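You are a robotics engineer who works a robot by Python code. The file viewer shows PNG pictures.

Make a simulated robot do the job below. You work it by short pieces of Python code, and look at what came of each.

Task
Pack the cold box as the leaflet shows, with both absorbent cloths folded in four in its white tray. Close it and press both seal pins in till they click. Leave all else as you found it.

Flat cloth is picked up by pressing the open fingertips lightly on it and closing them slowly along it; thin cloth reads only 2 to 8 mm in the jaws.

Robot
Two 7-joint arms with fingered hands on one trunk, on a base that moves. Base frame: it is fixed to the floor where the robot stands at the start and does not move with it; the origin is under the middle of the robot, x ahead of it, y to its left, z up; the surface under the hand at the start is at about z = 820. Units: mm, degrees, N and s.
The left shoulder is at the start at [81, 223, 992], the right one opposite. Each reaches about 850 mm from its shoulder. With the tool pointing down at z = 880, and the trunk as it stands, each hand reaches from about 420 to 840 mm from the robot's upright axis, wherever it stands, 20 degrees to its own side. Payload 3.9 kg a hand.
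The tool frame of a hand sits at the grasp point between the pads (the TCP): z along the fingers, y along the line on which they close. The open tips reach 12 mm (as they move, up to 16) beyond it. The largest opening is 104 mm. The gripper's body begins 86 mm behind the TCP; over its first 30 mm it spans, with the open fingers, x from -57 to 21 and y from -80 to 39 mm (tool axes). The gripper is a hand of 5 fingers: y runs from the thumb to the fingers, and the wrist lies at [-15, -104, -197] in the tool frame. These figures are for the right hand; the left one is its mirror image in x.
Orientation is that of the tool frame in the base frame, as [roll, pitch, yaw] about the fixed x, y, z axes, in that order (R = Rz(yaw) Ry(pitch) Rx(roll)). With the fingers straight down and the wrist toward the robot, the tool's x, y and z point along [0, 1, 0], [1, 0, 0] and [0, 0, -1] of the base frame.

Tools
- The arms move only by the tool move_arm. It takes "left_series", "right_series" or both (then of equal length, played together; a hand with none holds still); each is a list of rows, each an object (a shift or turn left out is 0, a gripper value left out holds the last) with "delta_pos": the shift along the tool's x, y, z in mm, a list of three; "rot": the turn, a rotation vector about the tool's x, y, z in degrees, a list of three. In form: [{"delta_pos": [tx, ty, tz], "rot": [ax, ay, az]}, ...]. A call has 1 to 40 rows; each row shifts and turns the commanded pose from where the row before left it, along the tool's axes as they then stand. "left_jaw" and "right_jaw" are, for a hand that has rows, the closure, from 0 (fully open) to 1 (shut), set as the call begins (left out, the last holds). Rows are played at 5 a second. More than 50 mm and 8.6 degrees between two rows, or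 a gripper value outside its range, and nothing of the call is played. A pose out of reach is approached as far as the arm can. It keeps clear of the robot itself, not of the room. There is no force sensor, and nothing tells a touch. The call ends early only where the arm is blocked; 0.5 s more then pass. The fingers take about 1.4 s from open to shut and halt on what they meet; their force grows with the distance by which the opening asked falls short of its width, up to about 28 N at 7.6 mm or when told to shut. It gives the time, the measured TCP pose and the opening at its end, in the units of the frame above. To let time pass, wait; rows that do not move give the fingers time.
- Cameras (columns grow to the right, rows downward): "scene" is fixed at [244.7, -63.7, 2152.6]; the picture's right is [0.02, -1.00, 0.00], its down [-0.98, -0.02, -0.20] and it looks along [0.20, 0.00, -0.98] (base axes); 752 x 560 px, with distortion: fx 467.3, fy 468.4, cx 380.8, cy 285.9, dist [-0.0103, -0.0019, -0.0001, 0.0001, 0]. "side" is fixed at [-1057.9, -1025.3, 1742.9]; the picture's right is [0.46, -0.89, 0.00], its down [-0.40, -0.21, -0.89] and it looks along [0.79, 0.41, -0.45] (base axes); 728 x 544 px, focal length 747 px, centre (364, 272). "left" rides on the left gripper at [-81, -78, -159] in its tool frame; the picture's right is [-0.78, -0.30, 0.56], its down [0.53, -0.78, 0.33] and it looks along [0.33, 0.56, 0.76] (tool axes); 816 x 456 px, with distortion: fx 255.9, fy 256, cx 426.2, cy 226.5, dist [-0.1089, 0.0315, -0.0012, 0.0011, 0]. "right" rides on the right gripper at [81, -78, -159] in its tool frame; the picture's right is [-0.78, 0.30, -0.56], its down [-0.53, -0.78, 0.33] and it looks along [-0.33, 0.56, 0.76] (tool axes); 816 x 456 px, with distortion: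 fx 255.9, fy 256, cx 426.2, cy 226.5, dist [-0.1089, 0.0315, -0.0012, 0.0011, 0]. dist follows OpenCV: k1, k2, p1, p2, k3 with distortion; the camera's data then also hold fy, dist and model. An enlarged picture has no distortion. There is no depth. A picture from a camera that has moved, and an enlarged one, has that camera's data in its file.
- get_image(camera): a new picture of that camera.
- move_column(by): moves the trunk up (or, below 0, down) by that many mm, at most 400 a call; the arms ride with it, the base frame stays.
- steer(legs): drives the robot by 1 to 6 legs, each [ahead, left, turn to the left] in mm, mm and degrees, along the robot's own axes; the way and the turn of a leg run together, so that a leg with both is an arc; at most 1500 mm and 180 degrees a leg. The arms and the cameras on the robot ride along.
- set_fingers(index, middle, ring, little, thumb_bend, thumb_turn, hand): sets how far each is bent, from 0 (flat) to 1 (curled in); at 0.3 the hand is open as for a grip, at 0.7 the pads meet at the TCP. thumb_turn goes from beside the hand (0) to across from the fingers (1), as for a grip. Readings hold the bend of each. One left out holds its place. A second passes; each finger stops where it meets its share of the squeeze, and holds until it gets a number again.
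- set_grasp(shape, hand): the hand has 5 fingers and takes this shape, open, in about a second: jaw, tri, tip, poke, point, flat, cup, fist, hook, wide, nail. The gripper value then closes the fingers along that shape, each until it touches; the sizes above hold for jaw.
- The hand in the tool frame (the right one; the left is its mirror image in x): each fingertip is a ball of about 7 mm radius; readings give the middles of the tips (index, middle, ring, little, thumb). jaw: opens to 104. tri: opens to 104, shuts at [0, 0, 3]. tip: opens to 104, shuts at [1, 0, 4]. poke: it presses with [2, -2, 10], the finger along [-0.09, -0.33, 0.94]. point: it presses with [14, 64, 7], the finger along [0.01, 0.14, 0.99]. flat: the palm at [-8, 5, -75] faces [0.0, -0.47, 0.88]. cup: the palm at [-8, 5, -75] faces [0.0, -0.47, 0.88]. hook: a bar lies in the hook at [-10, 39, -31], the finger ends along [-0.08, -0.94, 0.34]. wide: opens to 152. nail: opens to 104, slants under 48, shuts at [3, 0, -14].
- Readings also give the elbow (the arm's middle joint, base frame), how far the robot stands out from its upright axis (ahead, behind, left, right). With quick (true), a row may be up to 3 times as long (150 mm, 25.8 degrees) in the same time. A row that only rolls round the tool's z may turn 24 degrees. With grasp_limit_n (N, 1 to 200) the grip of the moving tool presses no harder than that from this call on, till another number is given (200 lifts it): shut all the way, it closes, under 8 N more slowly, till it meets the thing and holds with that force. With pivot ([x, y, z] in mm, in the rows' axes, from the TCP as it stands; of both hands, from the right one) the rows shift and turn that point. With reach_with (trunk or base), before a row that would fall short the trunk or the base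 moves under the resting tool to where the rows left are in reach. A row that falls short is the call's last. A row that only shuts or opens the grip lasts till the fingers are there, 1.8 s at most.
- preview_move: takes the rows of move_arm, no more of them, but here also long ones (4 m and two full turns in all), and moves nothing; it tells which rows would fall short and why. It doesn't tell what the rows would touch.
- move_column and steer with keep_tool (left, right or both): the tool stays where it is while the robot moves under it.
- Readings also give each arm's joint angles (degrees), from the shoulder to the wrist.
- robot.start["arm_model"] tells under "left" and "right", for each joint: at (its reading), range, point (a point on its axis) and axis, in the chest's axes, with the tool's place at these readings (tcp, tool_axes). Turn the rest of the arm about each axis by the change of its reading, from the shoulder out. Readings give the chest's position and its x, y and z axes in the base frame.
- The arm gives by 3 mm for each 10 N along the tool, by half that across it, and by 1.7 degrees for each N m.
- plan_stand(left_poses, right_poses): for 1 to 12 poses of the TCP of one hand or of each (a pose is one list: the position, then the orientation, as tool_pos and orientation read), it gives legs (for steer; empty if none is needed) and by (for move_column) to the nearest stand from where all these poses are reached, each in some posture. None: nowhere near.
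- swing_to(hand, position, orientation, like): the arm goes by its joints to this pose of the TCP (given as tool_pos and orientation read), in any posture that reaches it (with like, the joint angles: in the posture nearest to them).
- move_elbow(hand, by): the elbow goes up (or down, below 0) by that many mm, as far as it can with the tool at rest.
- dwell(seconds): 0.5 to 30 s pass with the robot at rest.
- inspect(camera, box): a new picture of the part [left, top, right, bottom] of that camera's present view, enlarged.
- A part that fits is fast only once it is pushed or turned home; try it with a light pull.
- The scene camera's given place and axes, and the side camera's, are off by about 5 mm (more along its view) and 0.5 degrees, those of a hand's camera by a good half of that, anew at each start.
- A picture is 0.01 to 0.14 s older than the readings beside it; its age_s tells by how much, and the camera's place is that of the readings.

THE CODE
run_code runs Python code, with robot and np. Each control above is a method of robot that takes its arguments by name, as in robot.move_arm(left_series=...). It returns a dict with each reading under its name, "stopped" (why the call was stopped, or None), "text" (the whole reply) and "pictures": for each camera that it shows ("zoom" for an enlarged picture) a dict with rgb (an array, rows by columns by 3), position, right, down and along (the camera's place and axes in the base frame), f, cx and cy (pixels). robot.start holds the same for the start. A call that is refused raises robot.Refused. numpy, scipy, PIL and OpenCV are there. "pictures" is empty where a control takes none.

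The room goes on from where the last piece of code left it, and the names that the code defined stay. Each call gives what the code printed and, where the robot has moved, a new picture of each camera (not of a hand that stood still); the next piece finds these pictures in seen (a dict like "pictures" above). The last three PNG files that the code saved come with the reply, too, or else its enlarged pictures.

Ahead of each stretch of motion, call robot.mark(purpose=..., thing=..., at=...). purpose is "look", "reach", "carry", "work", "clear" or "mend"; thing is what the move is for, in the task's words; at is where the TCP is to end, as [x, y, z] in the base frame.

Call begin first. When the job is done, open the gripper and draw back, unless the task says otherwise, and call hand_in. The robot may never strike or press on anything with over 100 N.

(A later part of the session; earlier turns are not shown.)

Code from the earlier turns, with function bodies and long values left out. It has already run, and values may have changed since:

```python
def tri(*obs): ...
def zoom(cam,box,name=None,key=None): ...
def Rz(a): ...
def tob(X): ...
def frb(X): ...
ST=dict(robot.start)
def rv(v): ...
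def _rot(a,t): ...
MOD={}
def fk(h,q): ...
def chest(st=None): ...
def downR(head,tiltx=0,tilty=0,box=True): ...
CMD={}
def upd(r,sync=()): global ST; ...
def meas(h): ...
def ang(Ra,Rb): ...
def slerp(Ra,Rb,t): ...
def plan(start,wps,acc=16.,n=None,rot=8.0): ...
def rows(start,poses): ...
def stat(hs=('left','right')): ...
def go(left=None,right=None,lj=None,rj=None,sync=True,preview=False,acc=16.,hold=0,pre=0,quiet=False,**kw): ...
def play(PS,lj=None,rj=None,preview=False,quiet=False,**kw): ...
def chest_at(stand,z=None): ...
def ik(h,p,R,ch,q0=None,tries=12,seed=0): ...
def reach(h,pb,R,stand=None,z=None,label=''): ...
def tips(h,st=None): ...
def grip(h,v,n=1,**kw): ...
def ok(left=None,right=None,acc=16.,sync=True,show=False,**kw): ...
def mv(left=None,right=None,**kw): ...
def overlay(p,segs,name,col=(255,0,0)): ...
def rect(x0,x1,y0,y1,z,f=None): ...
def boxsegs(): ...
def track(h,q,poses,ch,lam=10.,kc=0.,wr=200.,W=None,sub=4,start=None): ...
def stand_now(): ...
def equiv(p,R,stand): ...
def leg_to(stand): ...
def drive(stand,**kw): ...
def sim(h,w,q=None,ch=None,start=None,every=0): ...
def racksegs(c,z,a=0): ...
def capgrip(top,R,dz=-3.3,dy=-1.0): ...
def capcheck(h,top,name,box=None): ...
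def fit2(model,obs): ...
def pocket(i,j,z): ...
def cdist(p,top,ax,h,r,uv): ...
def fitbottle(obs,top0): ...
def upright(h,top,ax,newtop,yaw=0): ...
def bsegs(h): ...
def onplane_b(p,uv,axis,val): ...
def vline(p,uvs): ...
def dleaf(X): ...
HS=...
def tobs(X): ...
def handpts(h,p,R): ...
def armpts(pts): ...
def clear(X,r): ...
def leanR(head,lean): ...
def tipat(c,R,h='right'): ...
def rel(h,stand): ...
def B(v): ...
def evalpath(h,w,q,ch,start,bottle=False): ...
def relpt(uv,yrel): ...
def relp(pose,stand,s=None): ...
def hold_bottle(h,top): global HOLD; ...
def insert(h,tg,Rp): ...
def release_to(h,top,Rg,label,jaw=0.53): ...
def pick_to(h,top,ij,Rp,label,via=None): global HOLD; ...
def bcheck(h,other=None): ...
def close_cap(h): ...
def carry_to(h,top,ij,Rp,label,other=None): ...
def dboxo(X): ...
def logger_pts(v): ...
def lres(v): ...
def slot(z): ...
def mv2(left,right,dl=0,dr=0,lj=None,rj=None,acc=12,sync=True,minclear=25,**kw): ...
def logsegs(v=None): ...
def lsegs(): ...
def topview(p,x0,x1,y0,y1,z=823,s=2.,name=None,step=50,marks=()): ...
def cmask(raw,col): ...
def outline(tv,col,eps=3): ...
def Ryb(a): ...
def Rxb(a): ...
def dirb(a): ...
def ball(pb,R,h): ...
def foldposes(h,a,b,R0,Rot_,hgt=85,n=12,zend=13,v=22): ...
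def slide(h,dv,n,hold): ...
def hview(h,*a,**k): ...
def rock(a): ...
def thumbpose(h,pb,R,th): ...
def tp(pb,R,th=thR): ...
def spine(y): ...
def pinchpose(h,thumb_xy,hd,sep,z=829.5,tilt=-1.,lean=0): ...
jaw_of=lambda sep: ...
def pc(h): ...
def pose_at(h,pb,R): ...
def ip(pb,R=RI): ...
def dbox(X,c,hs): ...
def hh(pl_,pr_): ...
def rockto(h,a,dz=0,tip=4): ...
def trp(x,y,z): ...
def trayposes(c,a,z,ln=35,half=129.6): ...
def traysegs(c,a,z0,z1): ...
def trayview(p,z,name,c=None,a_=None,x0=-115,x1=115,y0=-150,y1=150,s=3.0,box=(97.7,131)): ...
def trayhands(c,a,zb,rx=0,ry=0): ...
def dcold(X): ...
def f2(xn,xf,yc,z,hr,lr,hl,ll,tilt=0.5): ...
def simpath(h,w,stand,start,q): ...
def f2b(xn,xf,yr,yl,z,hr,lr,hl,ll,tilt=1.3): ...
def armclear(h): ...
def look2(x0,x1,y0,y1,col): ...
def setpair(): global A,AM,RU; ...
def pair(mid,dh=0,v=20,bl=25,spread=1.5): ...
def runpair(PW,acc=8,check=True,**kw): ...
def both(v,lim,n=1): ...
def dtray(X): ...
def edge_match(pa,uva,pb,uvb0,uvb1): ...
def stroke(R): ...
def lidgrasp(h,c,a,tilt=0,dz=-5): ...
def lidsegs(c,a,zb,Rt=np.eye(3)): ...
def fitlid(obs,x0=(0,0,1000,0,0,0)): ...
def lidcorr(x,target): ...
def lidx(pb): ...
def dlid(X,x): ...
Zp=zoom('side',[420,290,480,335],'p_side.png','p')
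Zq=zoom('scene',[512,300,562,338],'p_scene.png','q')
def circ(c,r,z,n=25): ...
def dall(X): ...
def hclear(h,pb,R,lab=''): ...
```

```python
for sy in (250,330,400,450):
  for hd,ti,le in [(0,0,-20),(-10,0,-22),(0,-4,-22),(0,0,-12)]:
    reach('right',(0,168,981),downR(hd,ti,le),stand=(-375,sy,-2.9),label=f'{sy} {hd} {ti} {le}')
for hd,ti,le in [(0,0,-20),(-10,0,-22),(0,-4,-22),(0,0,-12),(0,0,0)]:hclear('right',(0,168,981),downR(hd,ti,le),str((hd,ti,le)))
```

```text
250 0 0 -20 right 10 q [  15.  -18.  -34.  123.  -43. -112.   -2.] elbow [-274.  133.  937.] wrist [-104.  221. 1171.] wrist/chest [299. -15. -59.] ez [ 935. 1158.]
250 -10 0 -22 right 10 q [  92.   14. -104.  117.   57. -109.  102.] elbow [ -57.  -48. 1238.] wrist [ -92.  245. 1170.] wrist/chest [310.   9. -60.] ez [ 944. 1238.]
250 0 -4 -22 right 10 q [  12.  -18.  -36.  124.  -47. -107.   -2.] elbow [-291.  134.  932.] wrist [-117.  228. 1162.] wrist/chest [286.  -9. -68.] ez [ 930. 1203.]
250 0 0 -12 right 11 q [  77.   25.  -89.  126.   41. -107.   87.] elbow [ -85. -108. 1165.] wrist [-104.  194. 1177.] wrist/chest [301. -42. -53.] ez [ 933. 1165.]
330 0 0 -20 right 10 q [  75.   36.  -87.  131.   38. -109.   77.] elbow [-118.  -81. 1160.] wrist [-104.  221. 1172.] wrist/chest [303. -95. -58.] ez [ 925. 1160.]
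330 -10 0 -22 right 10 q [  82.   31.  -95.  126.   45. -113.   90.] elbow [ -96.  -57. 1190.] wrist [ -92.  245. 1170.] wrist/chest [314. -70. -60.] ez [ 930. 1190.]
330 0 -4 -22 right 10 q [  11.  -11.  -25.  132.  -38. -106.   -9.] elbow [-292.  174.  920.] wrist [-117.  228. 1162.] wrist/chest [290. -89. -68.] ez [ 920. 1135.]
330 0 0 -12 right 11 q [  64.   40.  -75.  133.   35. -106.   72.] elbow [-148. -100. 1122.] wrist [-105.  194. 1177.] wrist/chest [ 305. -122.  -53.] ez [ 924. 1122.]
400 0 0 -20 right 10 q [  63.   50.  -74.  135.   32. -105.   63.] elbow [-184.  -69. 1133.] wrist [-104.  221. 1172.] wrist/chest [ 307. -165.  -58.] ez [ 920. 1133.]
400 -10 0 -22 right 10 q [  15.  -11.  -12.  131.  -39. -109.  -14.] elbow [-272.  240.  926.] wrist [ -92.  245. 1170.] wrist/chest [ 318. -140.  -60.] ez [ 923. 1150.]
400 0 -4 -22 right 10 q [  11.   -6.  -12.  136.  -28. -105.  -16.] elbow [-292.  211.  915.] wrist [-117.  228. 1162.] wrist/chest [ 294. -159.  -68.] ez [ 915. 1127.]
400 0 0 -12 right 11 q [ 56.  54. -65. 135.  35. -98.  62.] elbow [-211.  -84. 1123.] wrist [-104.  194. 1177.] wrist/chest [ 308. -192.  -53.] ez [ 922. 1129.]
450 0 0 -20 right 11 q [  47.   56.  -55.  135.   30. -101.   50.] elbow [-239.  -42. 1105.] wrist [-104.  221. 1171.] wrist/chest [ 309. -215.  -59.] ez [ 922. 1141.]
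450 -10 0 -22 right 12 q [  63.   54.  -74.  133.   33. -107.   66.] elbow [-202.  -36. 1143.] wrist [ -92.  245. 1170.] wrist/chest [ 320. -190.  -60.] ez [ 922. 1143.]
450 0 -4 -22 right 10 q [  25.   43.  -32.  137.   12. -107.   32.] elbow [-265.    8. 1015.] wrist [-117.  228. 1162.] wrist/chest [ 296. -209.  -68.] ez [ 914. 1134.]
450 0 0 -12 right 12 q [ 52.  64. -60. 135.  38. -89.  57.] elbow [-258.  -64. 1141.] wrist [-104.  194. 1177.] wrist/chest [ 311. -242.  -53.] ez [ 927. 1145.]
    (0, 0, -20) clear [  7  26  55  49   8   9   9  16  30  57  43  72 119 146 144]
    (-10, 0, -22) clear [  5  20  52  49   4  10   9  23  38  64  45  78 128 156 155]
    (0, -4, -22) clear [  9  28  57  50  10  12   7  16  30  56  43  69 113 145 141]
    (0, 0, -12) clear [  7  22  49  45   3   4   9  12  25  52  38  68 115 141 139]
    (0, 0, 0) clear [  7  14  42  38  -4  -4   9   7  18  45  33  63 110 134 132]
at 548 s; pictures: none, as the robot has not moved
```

```python
dcold=dall
P1=np.array([133.1,-234.3,862.8]);P2=np.array([128.9,-284.1,862.8])
RP1=downR(8,0,15);RER=downR(0,0,15)
p,R=meas('right');pl,Rl=meas('left')
wR=[(p+B([0,0,2]),R,4,1),(p+B([0,0,58]),R,18,22),(frb([110,-215,1092]),slerp(R,RP1,0.8),40,60),(frb([131,-238,925]),RP1,35)]
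RLk=downR(-80,0,0)
wL=[(pl+B([-14,4,4]),Rl,10,6),(pl+B([-22,70,25]),Rl,30,30),(frb([-40,380,1020]),slerp(Rl,RLk,0.7),40,60),(frb([40,440,990]),RLk,35)]
st=stand_now();print(st)
simpath('right',wR,st,(p,R),ST['right_joint angles']);simpath('left',wL,st,(pl,Rl),ST['left_joint angles'])
for a in plan((p,R),wR,12):
    X,r=handpts('right',*a);print(tob(a[0]).round(),(dall(X)-r).min().round(),np.argmin(dall(X)-r))
ok(wL,wR,show=True)
```

```text
[-375.   250.2   -2.9]
   right n 16 hand-box 9 arm-box 149 err 0.1 margins [ 84.  68.  69.   7.  52.  30. 100.] end q [ 64.  67. -74.  66. 112. -47. -21.] elb [-257. -271. 1172.]
   left n 14 hand-box 5 arm-box 175 err 0.2 margins [ 79.  41.  53.   4.  55.  58. 131.] end q [ 85.  65. -92. 109. 109. -55. -41.] elb [-182.  754. 1216.]
[  -2.    0. 1038.] 10.0 5
[  -2.    0. 1054.] 15.0 0
[  -2.    0. 1071.] 16.0 0
[   4.  -12. 1089.] 27.0 6
[  20.  -43. 1090.] 21.0 6
[  38.  -77. 1091.] 26.0 6
[  56. -111. 1091.] 54.0 6
[  73. -145. 1091.] 66.0 0
[  91. -179. 1090.] 70.0 0
[ 107. -207. 1074.] 73.0 0
[ 116. -221. 1044.] 71.0 0
[ 120. -226. 1011.] 72.0 0
[ 124. -231.  978.] 76.0 6
[ 128. -235.  949.] 78.0 7
[ 130. -237.  932.] 79.0 8
[ 131. -238.  925.] 79.0 13
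PREVIEW 15 rows: every row is in reach
left fingertips at the last pose, as now bent (base frame): [[508.0, 172.0, 986.0], [520.0, 197.0, 1037.0], [536.0, 198.0, 1046.0], [548.0, 198.0, 1053.0], [513.0, 216.0, 987.0]]
right fingertips at the last pose, as now bent (base frame): [[414.0, -475.0, 921.0], [404.0, -492.0, 919.0], [398.0, -523.0, 979.0], [396.0, -536.0, 981.0], [407.0, -482.0, 922.0]]
at 548 s; pictures: scene, side
```

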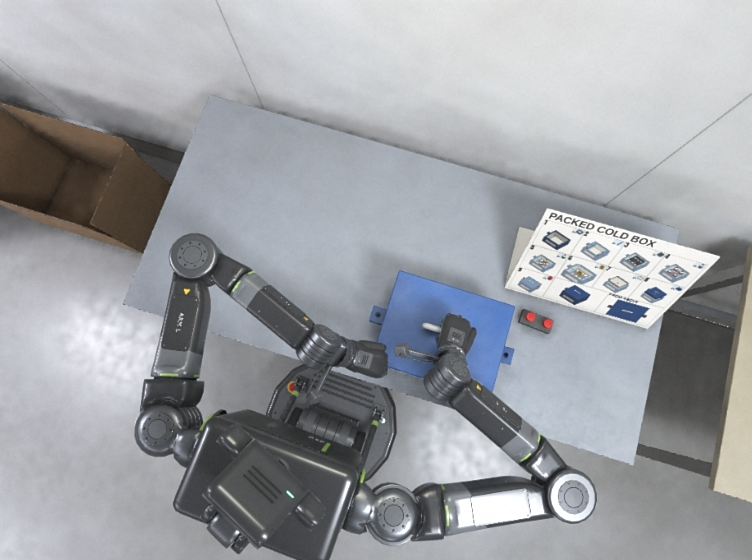

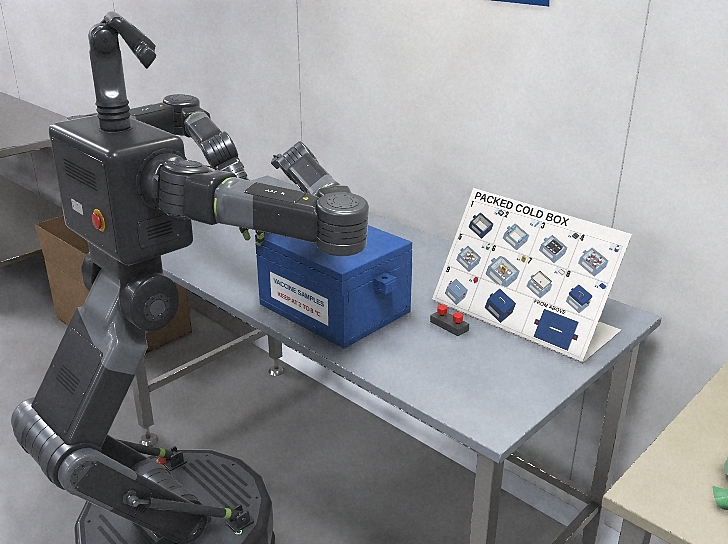

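```python
robot.mark(purpose='clear',thing='lid',at=[float(v) for v in frb([0,0,1090]).round(0)])
CMD['left']=meas('left')
pc_,Rc_=CMD['right']
L=plan(CMD['left'],wL,12);Rr=[(pc_+B([0,0,1.0]),Rc_),(pc_+B([0,0,2.0]),Rc_),(pc_+B([0,0,2.5]),Rc_),(pc_+B([0,0,2.5]),Rc_)]
Rr+=plan(Rr[-1],[(p+B([0,0,58]),R,18,22)]+wR[2:],12)
n=max(len(L),len(Rr));L+=[L[-1]]*(n-len(L));Rr+=[Rr[-1]]*(n-len(Rr));print(n)
r=play(dict(left=L,right=Rr),rj=jaw_of(56))
robot.mark(purpose='reach',thing='seal pin',at=[float(v) for v in frb(P1).round(0)])
r=upd(robot.set_grasp(shape='tip',hand='right'));stat(['right']);print(ST['right_fingertips'])
Zs=zoom('scene',[350,250,540,415],'a_scene.png','s')
Zr=zoom('right',[290,190,480,360],'a_right.png')
```

```text
20
left base [510.4 193.5 991.1] box [ 40.4 440.  991.1] ori [-179.9   -0.1   -6. ] | off cmd [ 0.4 -0.1  1.1] 0.2 deg | w 31.5 tip [0.58, 0.93, 0.95, 0.96, 0.58, 1.0] 
   q [86.7, 64.9, -92.9, 109.5, 109.6, -54.4, -41.1] elbow(box) [-182.9  753.8 1219. ]
right base [ 409.4 -482.2  925.4] box [ 131.1 -237.2  925.4] ori [180.  -14.7  81.8] | off cmd [0.4 0.8 0.4] 0.3 deg | w 40.3 tri [0.54, 0.54, 0.95, 0.96, 0.55, 1.0] 
   q [65.7, 68.3, -75.9, 67.7, 111.5, -46.1, -19.8] elbow(box) [-257.9 -275.6 1177. ]
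t 552.3 robot(box) [-375.   250.1] -2.9 chest [33.4, 135.0, 1230.4] stopped None
right base [ 409.5 -482.1  925.6] box [ 131.2 -237.   925.6] ori [-179.9  -14.7   81.8] | off cmd [0.5 0.9 0.6] 0.3 deg | w 97.5 tip [0.31, 0.91, 0.95, 0.96, 0.33, 0.98] 
   q [65.8, 68.3, -75.9, 67.8, 111.4, -46.1, -19.7] elbow(box) [-257.9 -275.6 1177. ]
t 553.2 robot(box) [-375.   250.1] -2.9 chest [33.5, 134.9, 1230.4] stopped None
[[-0.1, 57.6, 3.1], [-8.5, -4.2, -44.0], [-24.7, -7.4, -54.6], [-35.2, -8.7, -62.3], [-0.1, -58.5, 2.3]]
at 554 s; pictures: scene, right, left, side, a_scene.png, a_right.png
```

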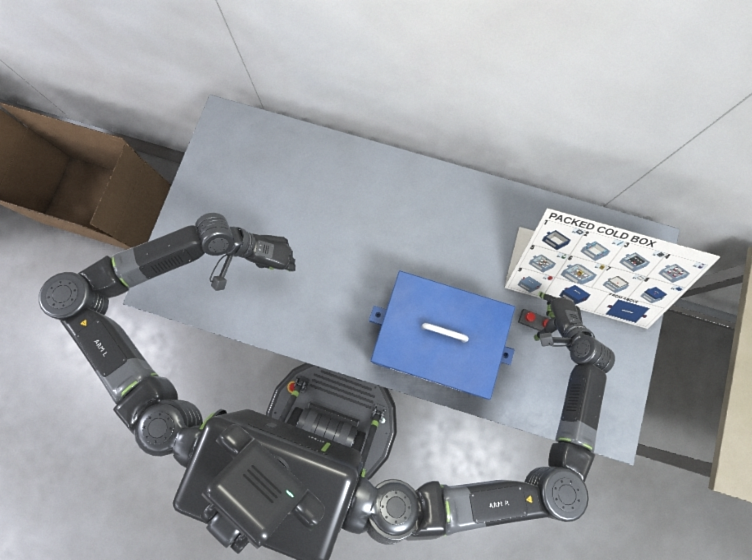

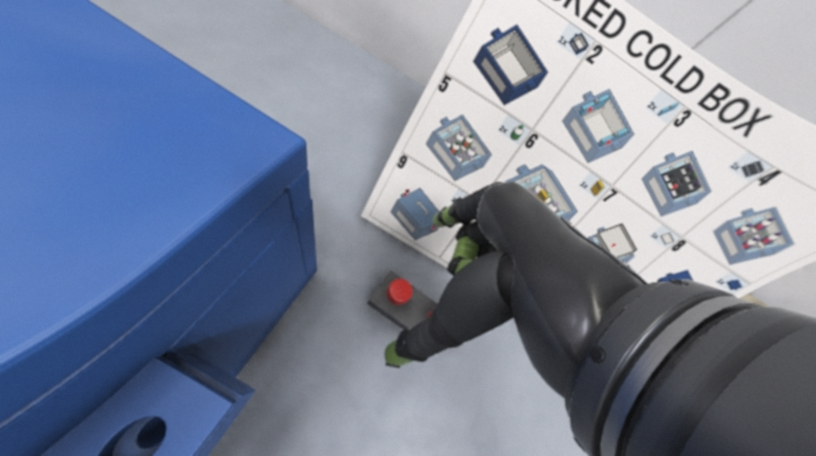

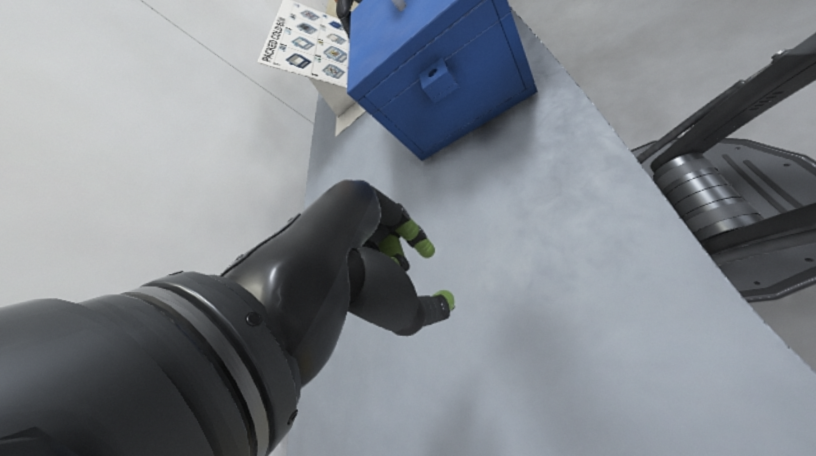

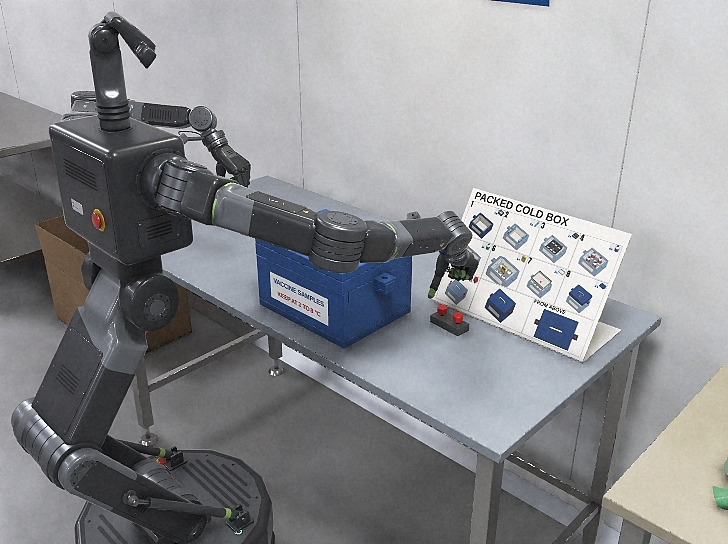

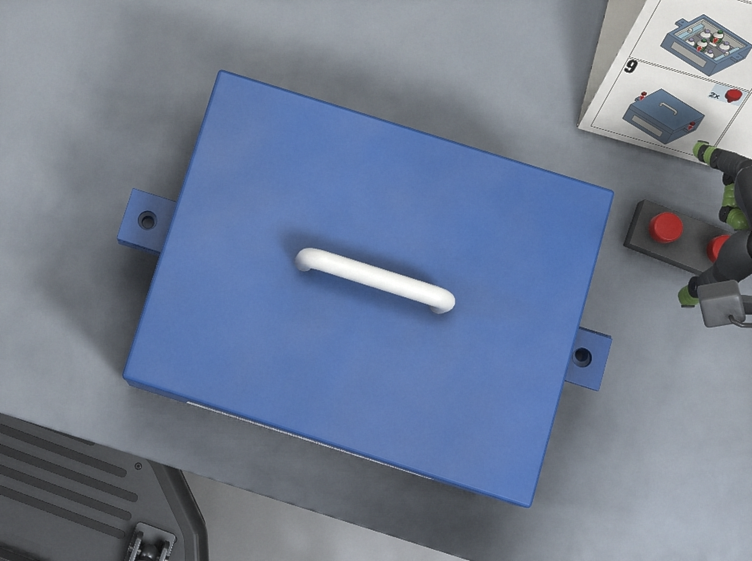

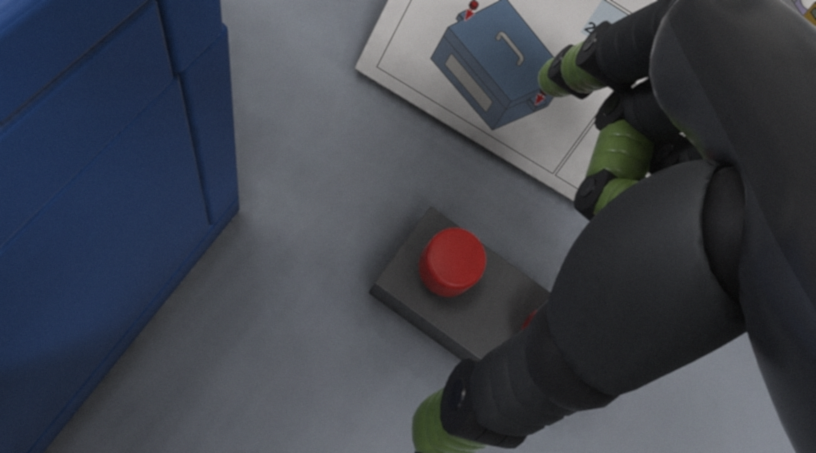

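```python
Zr=zoom('right',[365,265,437,315],'a_right.png')
overlay(Zr,[circ(P1,12,862.8),circ(P1,12,848.8)],'a_right.png',(0,255,0))
ZR=zoom('scene',[490,340,520,364],'eR.png');ZL=zoom('scene',[362,303,392,327],'eL.png')
overlay(ZR,[circ((0,-168.1),4.2,962.4)],'eR.png',(0,255,0));overlay(ZL,[circ((0.1,167.6),4.2,962.4)],'eL.png',(0,255,0))
```

```text
at 557 s; pictures: a_right.png, eR.png, eL.png
```

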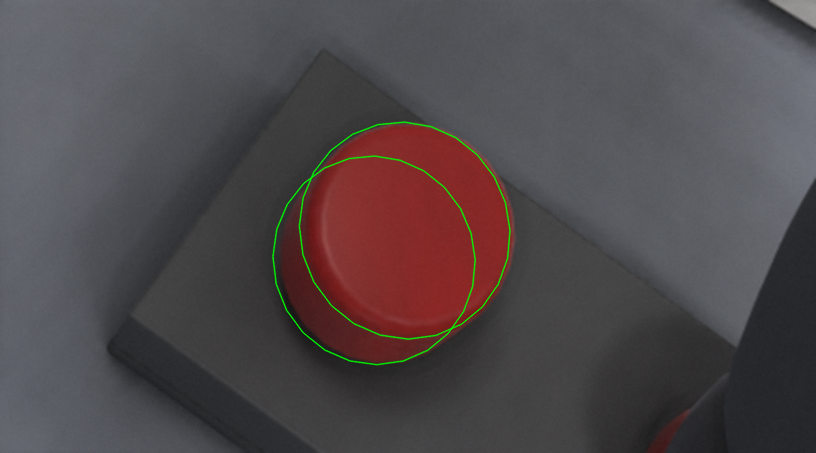

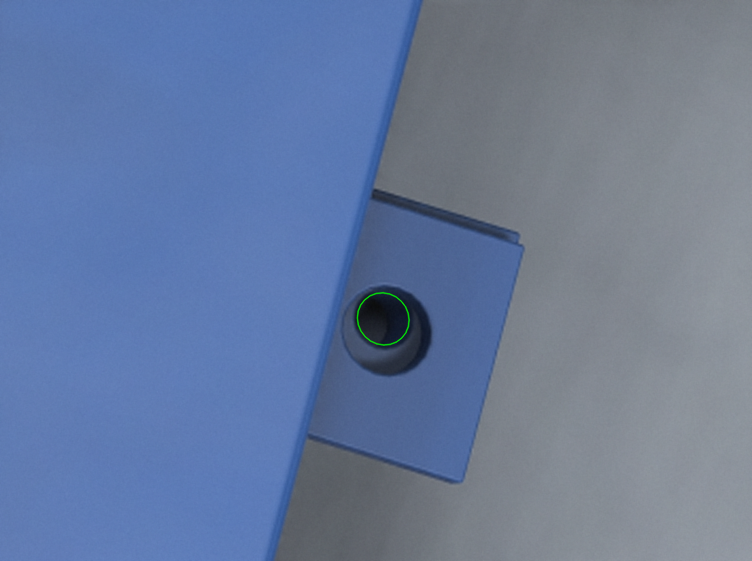

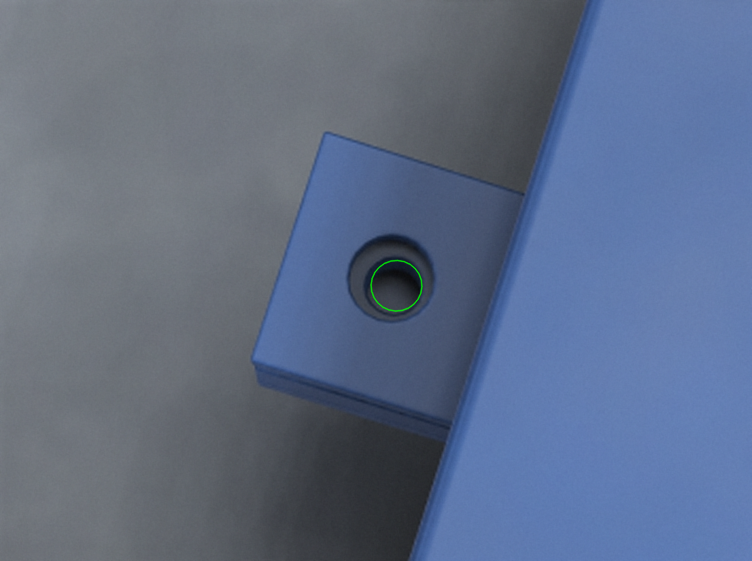

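```python
TO=np.array([0,0,3.4])
def pinat(pb,R): return frb(pb)-R@TO
P1h=P1+[0,-0.3,0]
g=pinat([P1h[0],P1h[1],858.2],RP1)
mv(right=[(g+B([0,0,22]),RP1,22,10),(g,RP1,9)],rj=jaw_of(52),hold=1)
print(tobs(tips('right')).round(1))
Zr=zoom('right',[330,200,480,330],'a_right.png');overlay(Zr,[circ(P1h,12,862.8)]+[[t] for t in tips('right')[[0,4]]],'a_right.png',(0,255,255))
Zp=zoom('side',[415,270,495,335],'p_side.png');overlay(Zp,[circ(P1h,12,862.8)]+[[t] for t in tips('right')[[0,4]]],'p_side.png',(0,255,255))
```

```text
right base [ 411.8 -481.6  861.6] box [ 133.3 -235.9  861.6] ori [179.7 -15.3  81.9] | off cmd [-0.1 -0.4  0.1] 0.4 deg | w 35.9 tip [0.55, 0.93, 0.95, 0.96, 0.56, 1.0] 
   q [57.6, 63.4, -73.4, 60.5, 116.4, -41.4, -28.4] elbow(box) [-245.  -262.5 1146. ]
t 561.5 robot(box) [-375.   250.1] -2.9 chest [33.5, 135.0, 1230.4] stopped None
[[ 158.7 -231.4  858.3]
 [ 132.7 -257.3  904.4]
 [ 131.  -274.8  907.7]
 [ 131.4 -288.1  911.2]
 [ 107.1 -239.4  857.6]]
at 562 s; pictures: scene, right, side, a_right.png, p_side.png
```

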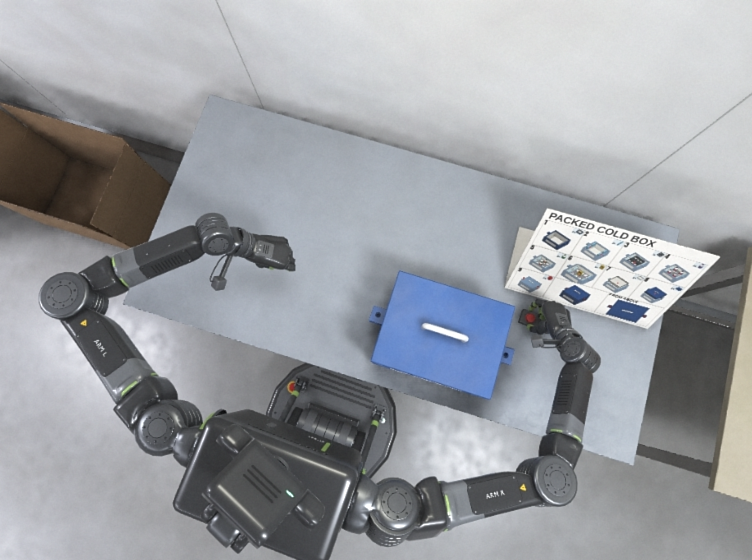

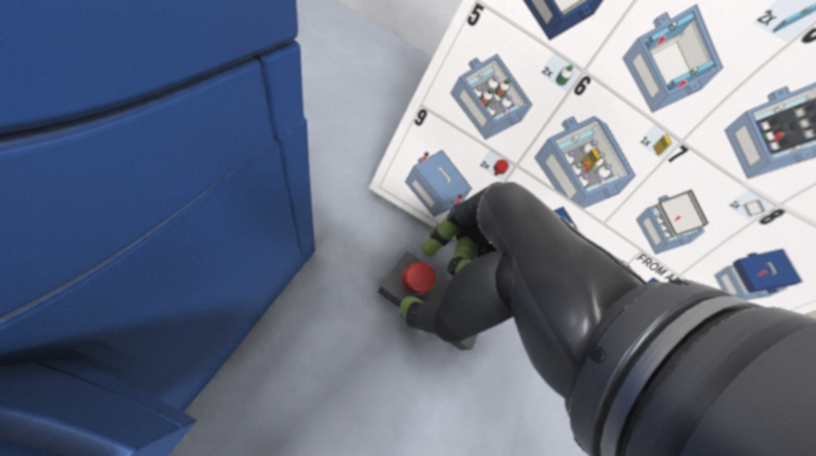

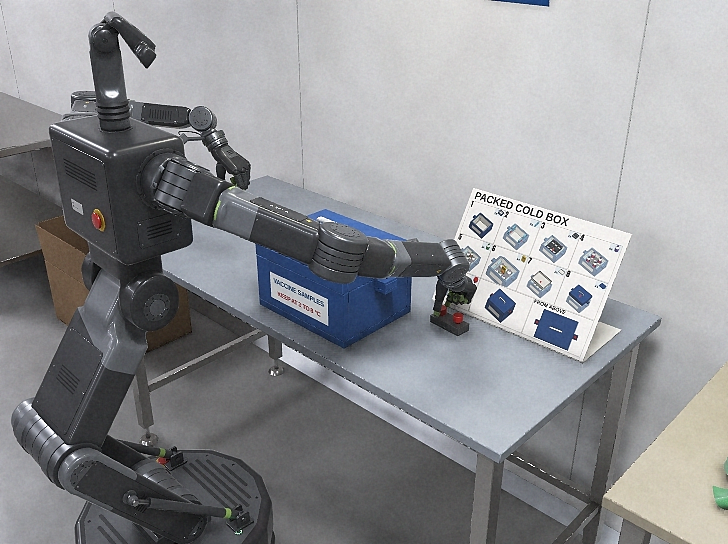

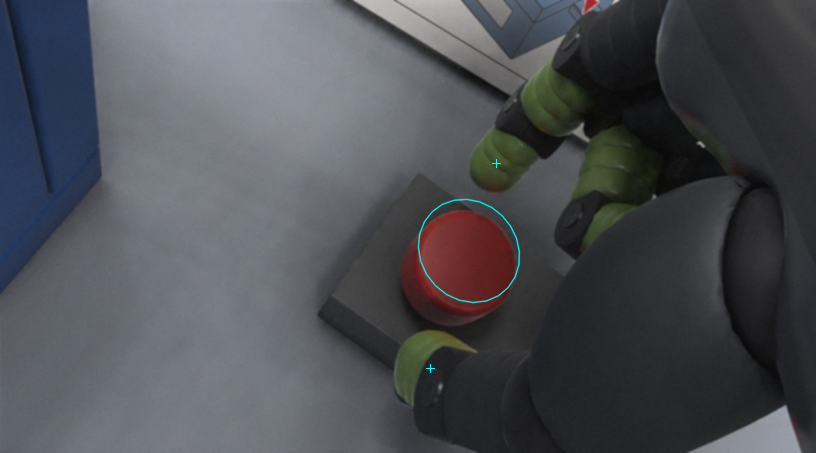

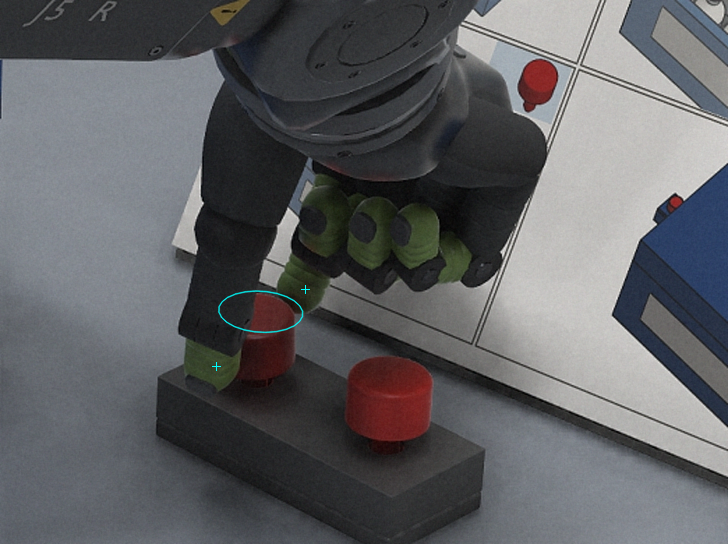

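```python
HC=[[107.7,-302.4,840.3],[114.4,-213.2,840.3],[154,-216.3,840.3],[147.1,-305.5,840.3],[107.7,-302.4,840.3]]
segs=[circ(P1,12,862.8),circ(P2,12,862.8),[frb(c) for c in HC]]+[[t] for t in tips('right')[[0,4]]]
Zp=zoom('side',[420,290,480,335],'p_side.png');overlay(Zp,segs,'p_side.png',(0,255,255))
Zq=zoom('scene',[512,300,562,338],'p_scene.png');overlay(Zq,segs,'p_scene.png',(0,255,255))
Zr=zoom('right',[365,235,485,325],'a_right.png');overlay(Zr,segs,'a_right.png',(0,255,255))
```

```text
at 562 s; pictures: p_side.png, p_scene.png, a_right.png
```

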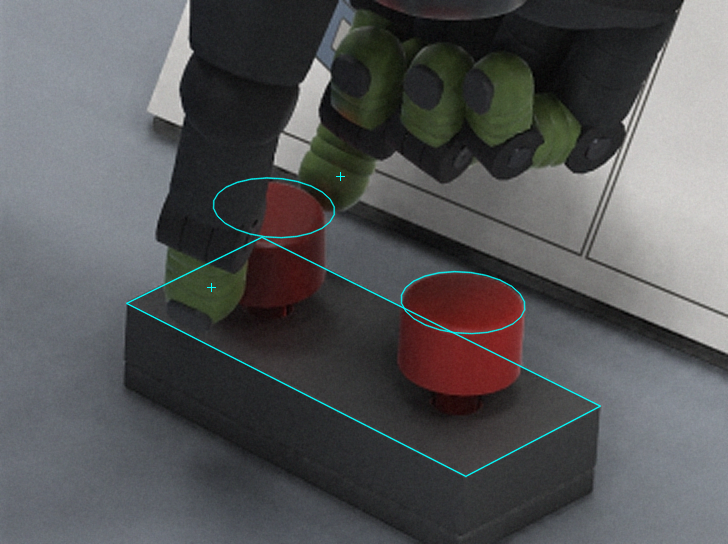

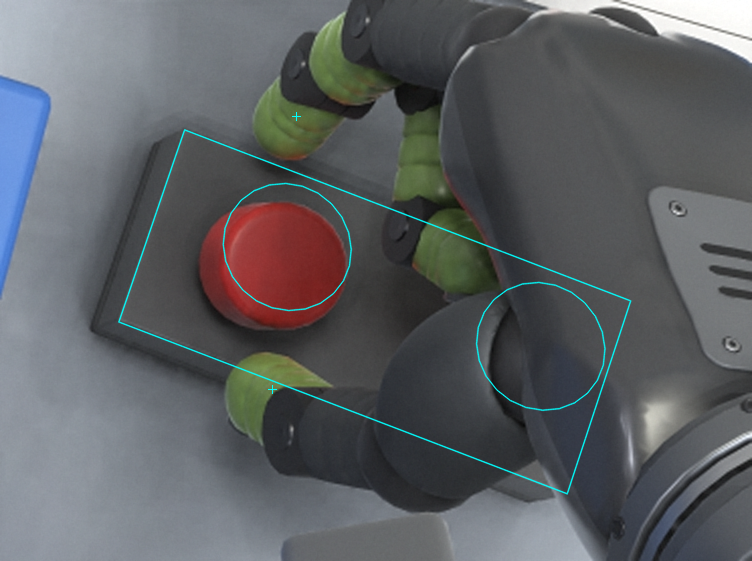

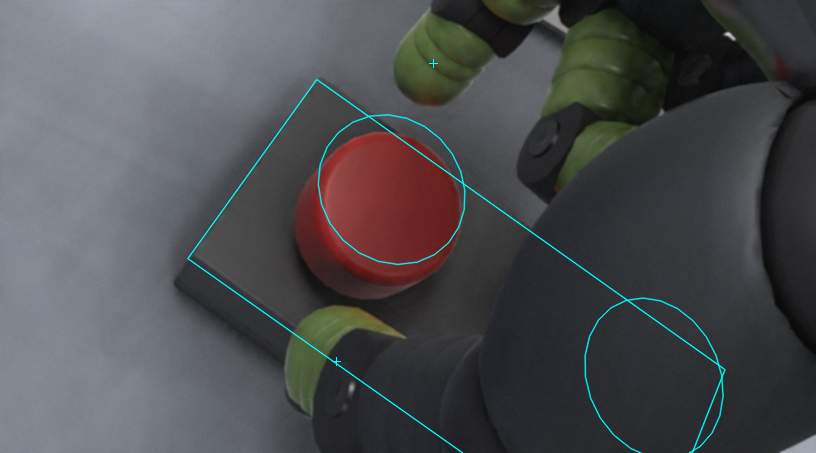

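```python
r=grip('right',1.0,1,grasp_limit_n=16)
print(tobs(tips('right'))[[0,4]].round(1))
Zq=zoom('scene',[512,300,562,338],'p_scene.png');overlay(Zq,segs[:3]+[[t] for t in tips('right')[[0,4]]],'p_scene.png',(0,255,255))
Zr=zoom('right',[365,235,485,325],'a_right.png');overlay(Zr,segs[:3]+[[t] for t in tips('right')[[0,4]]],'a_right.png',(0,255,255))
Zp=zoom('side',[420,290,480,335],'p_side.png');overlay(Zp,segs[:3],'p_side.png',(0,255,255))
```

```text
right w 18.0 [0.63, 0.97, 0.99, 0.99, 0.63, 1.0] [[2.2, 15.8, 4.1], [-9.1, -2.5, -53.0], [-24.7, -6.9, -60.4], [-36.8, -7.9, -65.8], [0.3, -16.6, 2.6]] pos [412.0, -481.5, 861.4] None t 563.1
[[ 148.7 -230.4  858.1]
 [ 116.9 -237.1  858.9]]
at 563 s; pictures: scene, right, side, p_scene.png, a_right.png, p_side.png
```

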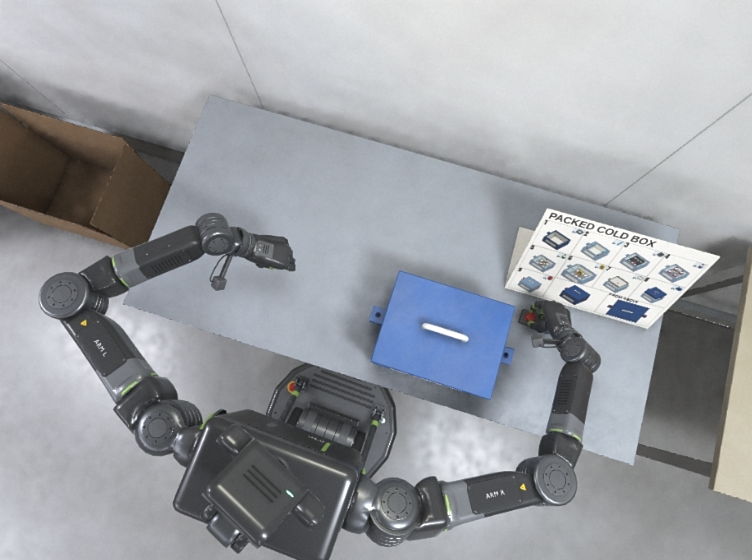

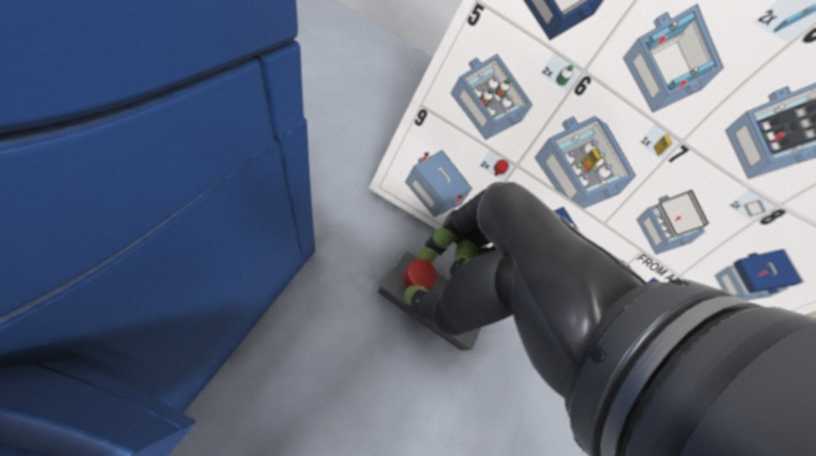

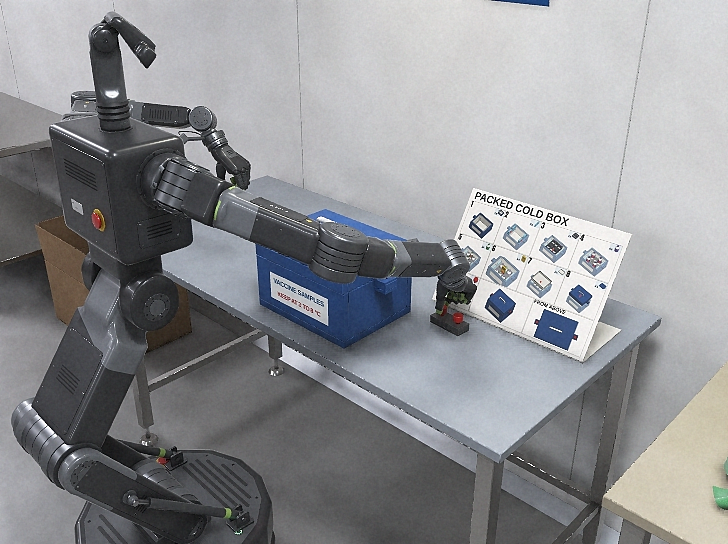

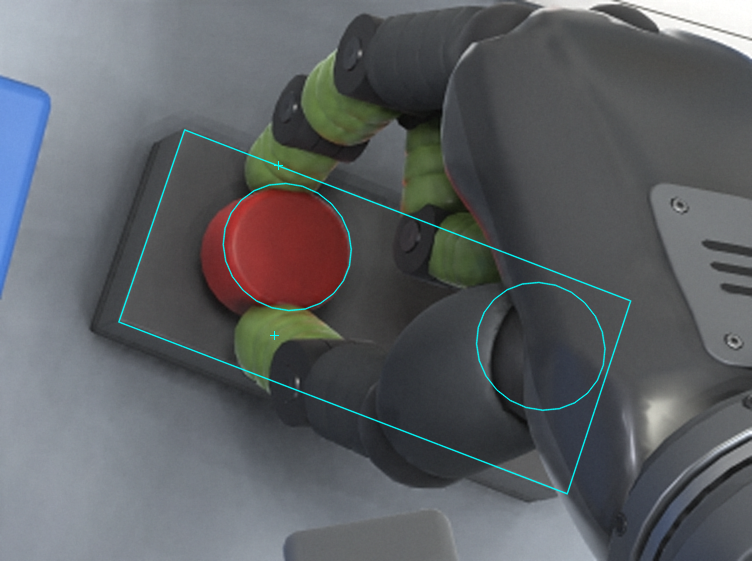

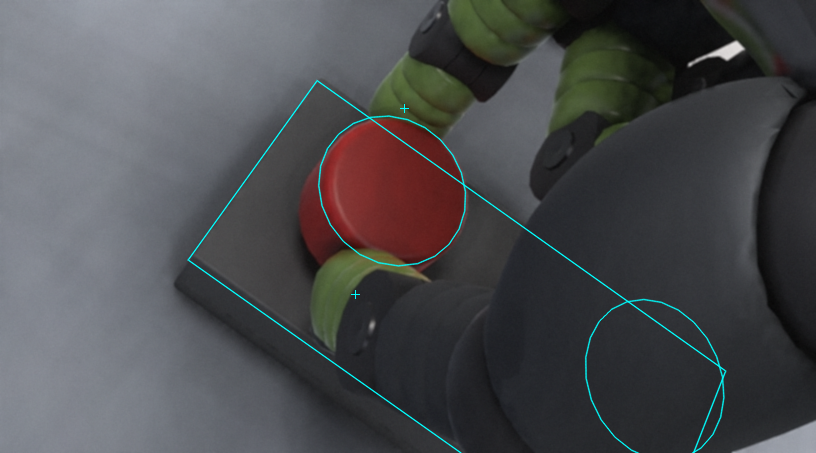

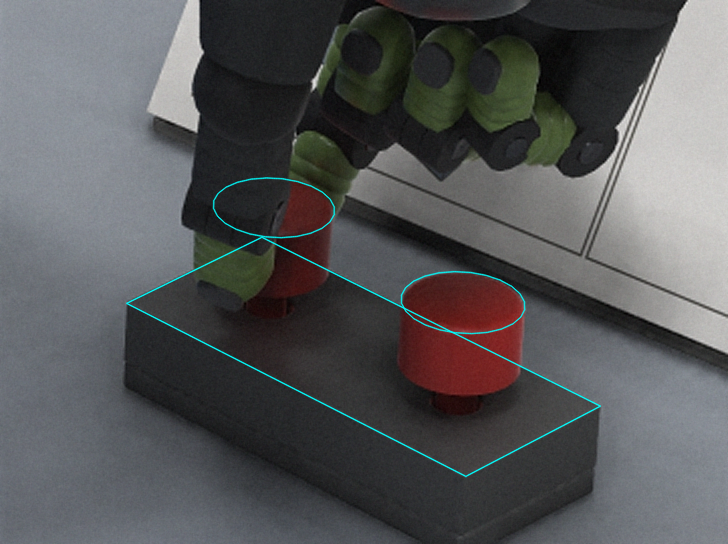

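```python
p,R=meas('right')
PT=R.T@(frb([133.0,-234.5,862.8])-p);PA=R.T@np.array([0,0,1.])
def pinpose(top,Rr): return frb(top)-Rr@PT
RER=Rz(-8)@R
HR=np.array([0,-168.2]);HL=np.array([0.0,167.8])
hov=pinpose([HR[0],HR[1],1012],RER)
w=[(p+B([0,0,24]),R,7,2),(p+B([-6,0,75]),R,25,30),(frb([60,-222,1020]),slerp(R,RER,0.7),35,50),(hov+B([0,-4,14]),RER,25,14),(hov,RER,8)]
for a in plan((p,R),w,10):
    X,r=handpts('right',*a);tp=tobs(np.array([a[0]+a[1]@(PT-37*PA),a[0]+a[1]@(PT-7*PA)]));print(tob(a[0]).round(),(dall(X)-r).min().round(),np.argmin(dall(X)-r),(dall(tp)-[4,12]).round())
simpath('right',w,stand_now(),(p,R),ST['right_joint angles'])
robot.mark(purpose='carry',thing='seal pin',at=[float(v) for v in hov.round(0)])
mv(right=w,acc=10,hold=1)
def pinsegs(L=37):
    p,R=meas('right');t=p+R@PT;a=R@PA;u=np.cross(a,[1,0,0]);u/=np.linalg.norm(u);v=np.cross(a,u)
    c=lambda d,r:[t-d*a+r*(np.cos(s)*u+np.sin(s)*v) for s in np.linspace(0,2*np.pi,25)]
    return [c(0,12),c(14,12),c(L-4,4),[t-L*a]]
def holesegs(H): return [(circ(H,4.6,962.4),(0,255,0)),([frb([H[0],H[1],967.6])],(0,255,0))]
Zr=zoom('right',[365,235,485,325],'a_right.png');overlay(Zr,pinsegs()+holesegs(HR),'a_right.png',(0,255,255))
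Zp=zoom('side',[355,250,415,295],'p_side.png');overlay(Zp,pinsegs()+holesegs(HR),'p_side.png',(0,255,255))
Zq=zoom('scene',[485,332,535,370],'p_scene.png');overlay(Zq,pinsegs()+holesegs(HR),'p_scene.png',(0,255,255))
```

```text
[ 133. -236.  867.] 40.0 13 [83. 75.]
[ 133. -236.  874.] 43.0 13 [83. 75.]
[ 133. -236.  881.] 47.0 13 [83. 75.]
[ 133. -236.  890.] 52.0 13 [83. 75.]
[ 131. -236.  908.] 65.0 13 [83. 75.]
[ 124. -235.  934.] 75.0 8 [81. 73.]
[ 107. -232.  962.] 62.0 6 [77. 69.]
[  85. -227.  989.] 46.0 6 [70. 64.]
[  62. -219. 1011.] 44.0 6 [47. 51.]
[  40. -205. 1021.] 45.0 6 [26. 42.]
[  20. -190. 1023.] 31.0 0 [16. 28.]
[   4. -177. 1024.] 19.0 0 [17. 15.]
[   0. -171. 1016.] 12.0 0 [9. 9.]
[   0. -170. 1011.] 11.0 0 [3. 7.]
   right n 14 hand-box 11 arm-box 110 err 0.1 margins [100.  52.  71.  31.  48.  67. 143.] end q [ 68.  95. -76. 113.  92. -42.  20.] elb [-399. -299. 1239.]
right base [ 302.4 -382.2 1010.6] box [   0.6 -170.8 1010.6] ori [179.6 -15.3  74. ] | off cmd [-0.1 -1.3  0. ] 0.1 deg | w 18.3 tip [0.63, 1.0, 1.0, 1.0, 0.62, 1.0] 
   q [67.8, 95.9, -75.3, 114.0, 91.9, -41.9, 19.5] elbow(box) [-398.8 -299.6 1240. ]
t 567.2 robot(box) [-375.   250.1] -2.9 chest [32.6, 135.3, 1229.9] stopped None
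at 567 s; pictures: scene, right, side, a_right.png, p_side.png, p_scene.png
```

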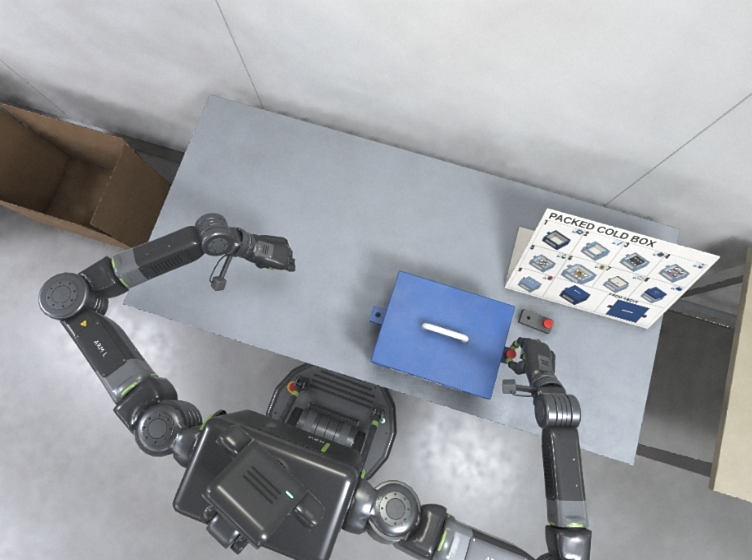

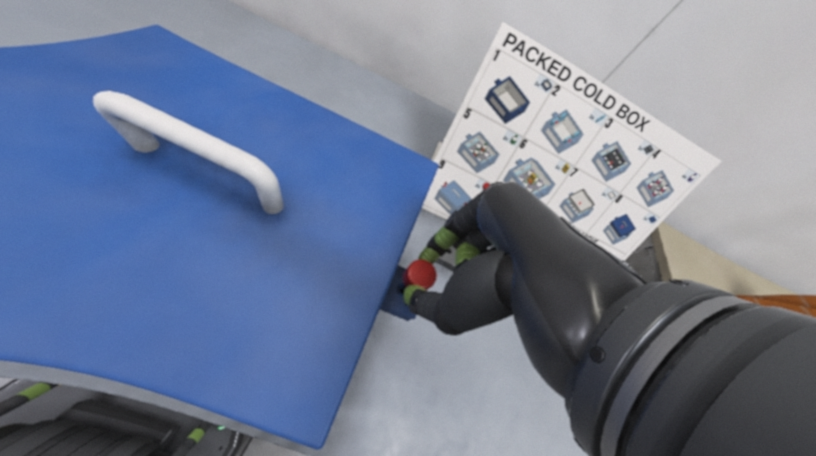

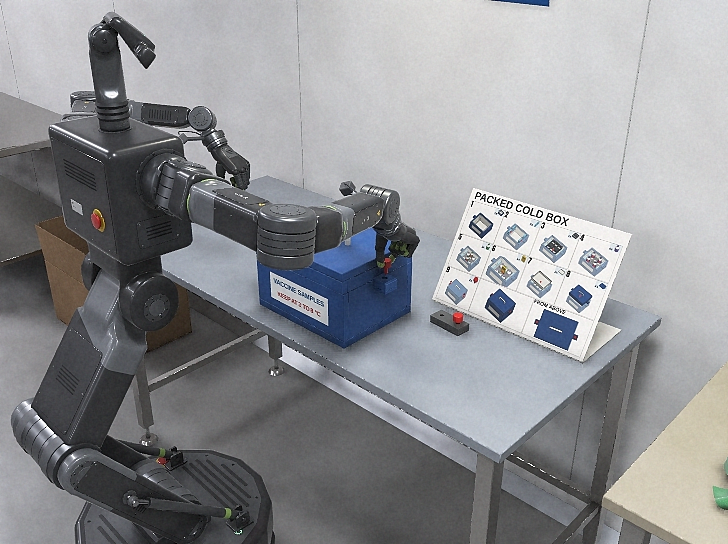

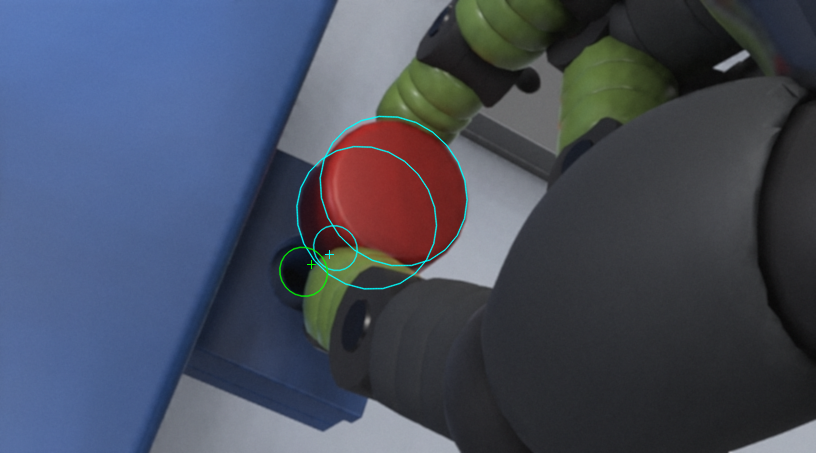

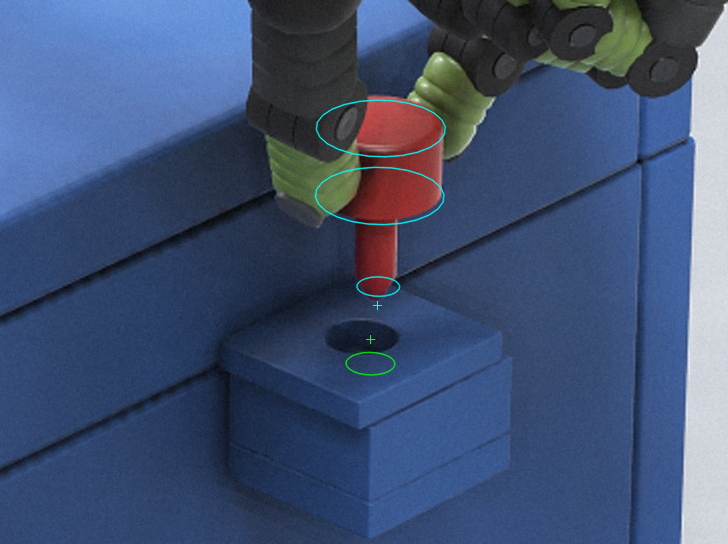

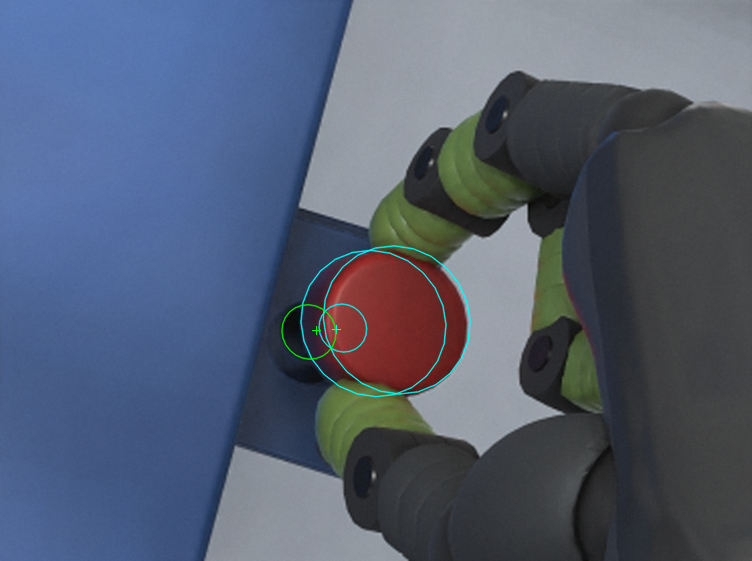

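```python
p,R=meas('right')
robot.mark(purpose='work',thing='seal pin',at=[float(v) for v in frb([0,-169,980]).round(0)])
w=[(p+B([0.4,1.3,-6]),R,4,2),(p+B([0.4,1.3,-24]),R,4)]
mv(right=w,acc=6,hold=1)
print('pin top (model)',tob(meas('right')[0]+meas('right')[1]@PT),ST['right_fingertips'])
def pinviews(H):
    global Zr,Zp,Zq
    Zr=zoom('right',[365,235,485,325],'a_right.png');overlay(Zr,pinsegs(35.5)+holesegs(H),'a_right.png',(0,255,255))
    Zp=zoom('side',[355,250,415,295],'p_side.png');overlay(Zp,pinsegs(35.5)+holesegs(H),'p_side.png',(0,255,255))
    Zq=zoom('scene',[485,332,535,370],'p_scene.png');overlay(Zq,pinsegs(35.5)+holesegs(H),'p_scene.png',(0,255,255))
pinviews(HR)
```

```text
right base [ 302.8 -380.5  988.9] box [   0.5 -169.1  988.9] ori [179.5 -15.3  74. ] | off cmd [-0.3  0.6  2.3] 0.1 deg | w 17.8 tip [0.63, 1.0, 1.0, 1.0, 0.63, 1.0] 
   q [65.6, 95.2, -77.2, 113.6, 89.9, -38.0, 19.9] elbow(box) [-394.6 -299.5 1238. ]
t 569.0 robot(box) [-375.   250.1] -2.9 chest [32.4, 135.8, 1229.9] stopped None
pin top (model) [   0.2 -167.8  990.3] [[-0.6, 15.0, 4.2], [-7.5, -2.2, -57.5], [-24.5, -4.2, -65.2], [-36.7, -5.7, -70.8], [0.2, -16.8, 3.5]]
at 569 s; pictures: scene, right, side, a_right.png, p_side.png, p_scene.png
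```

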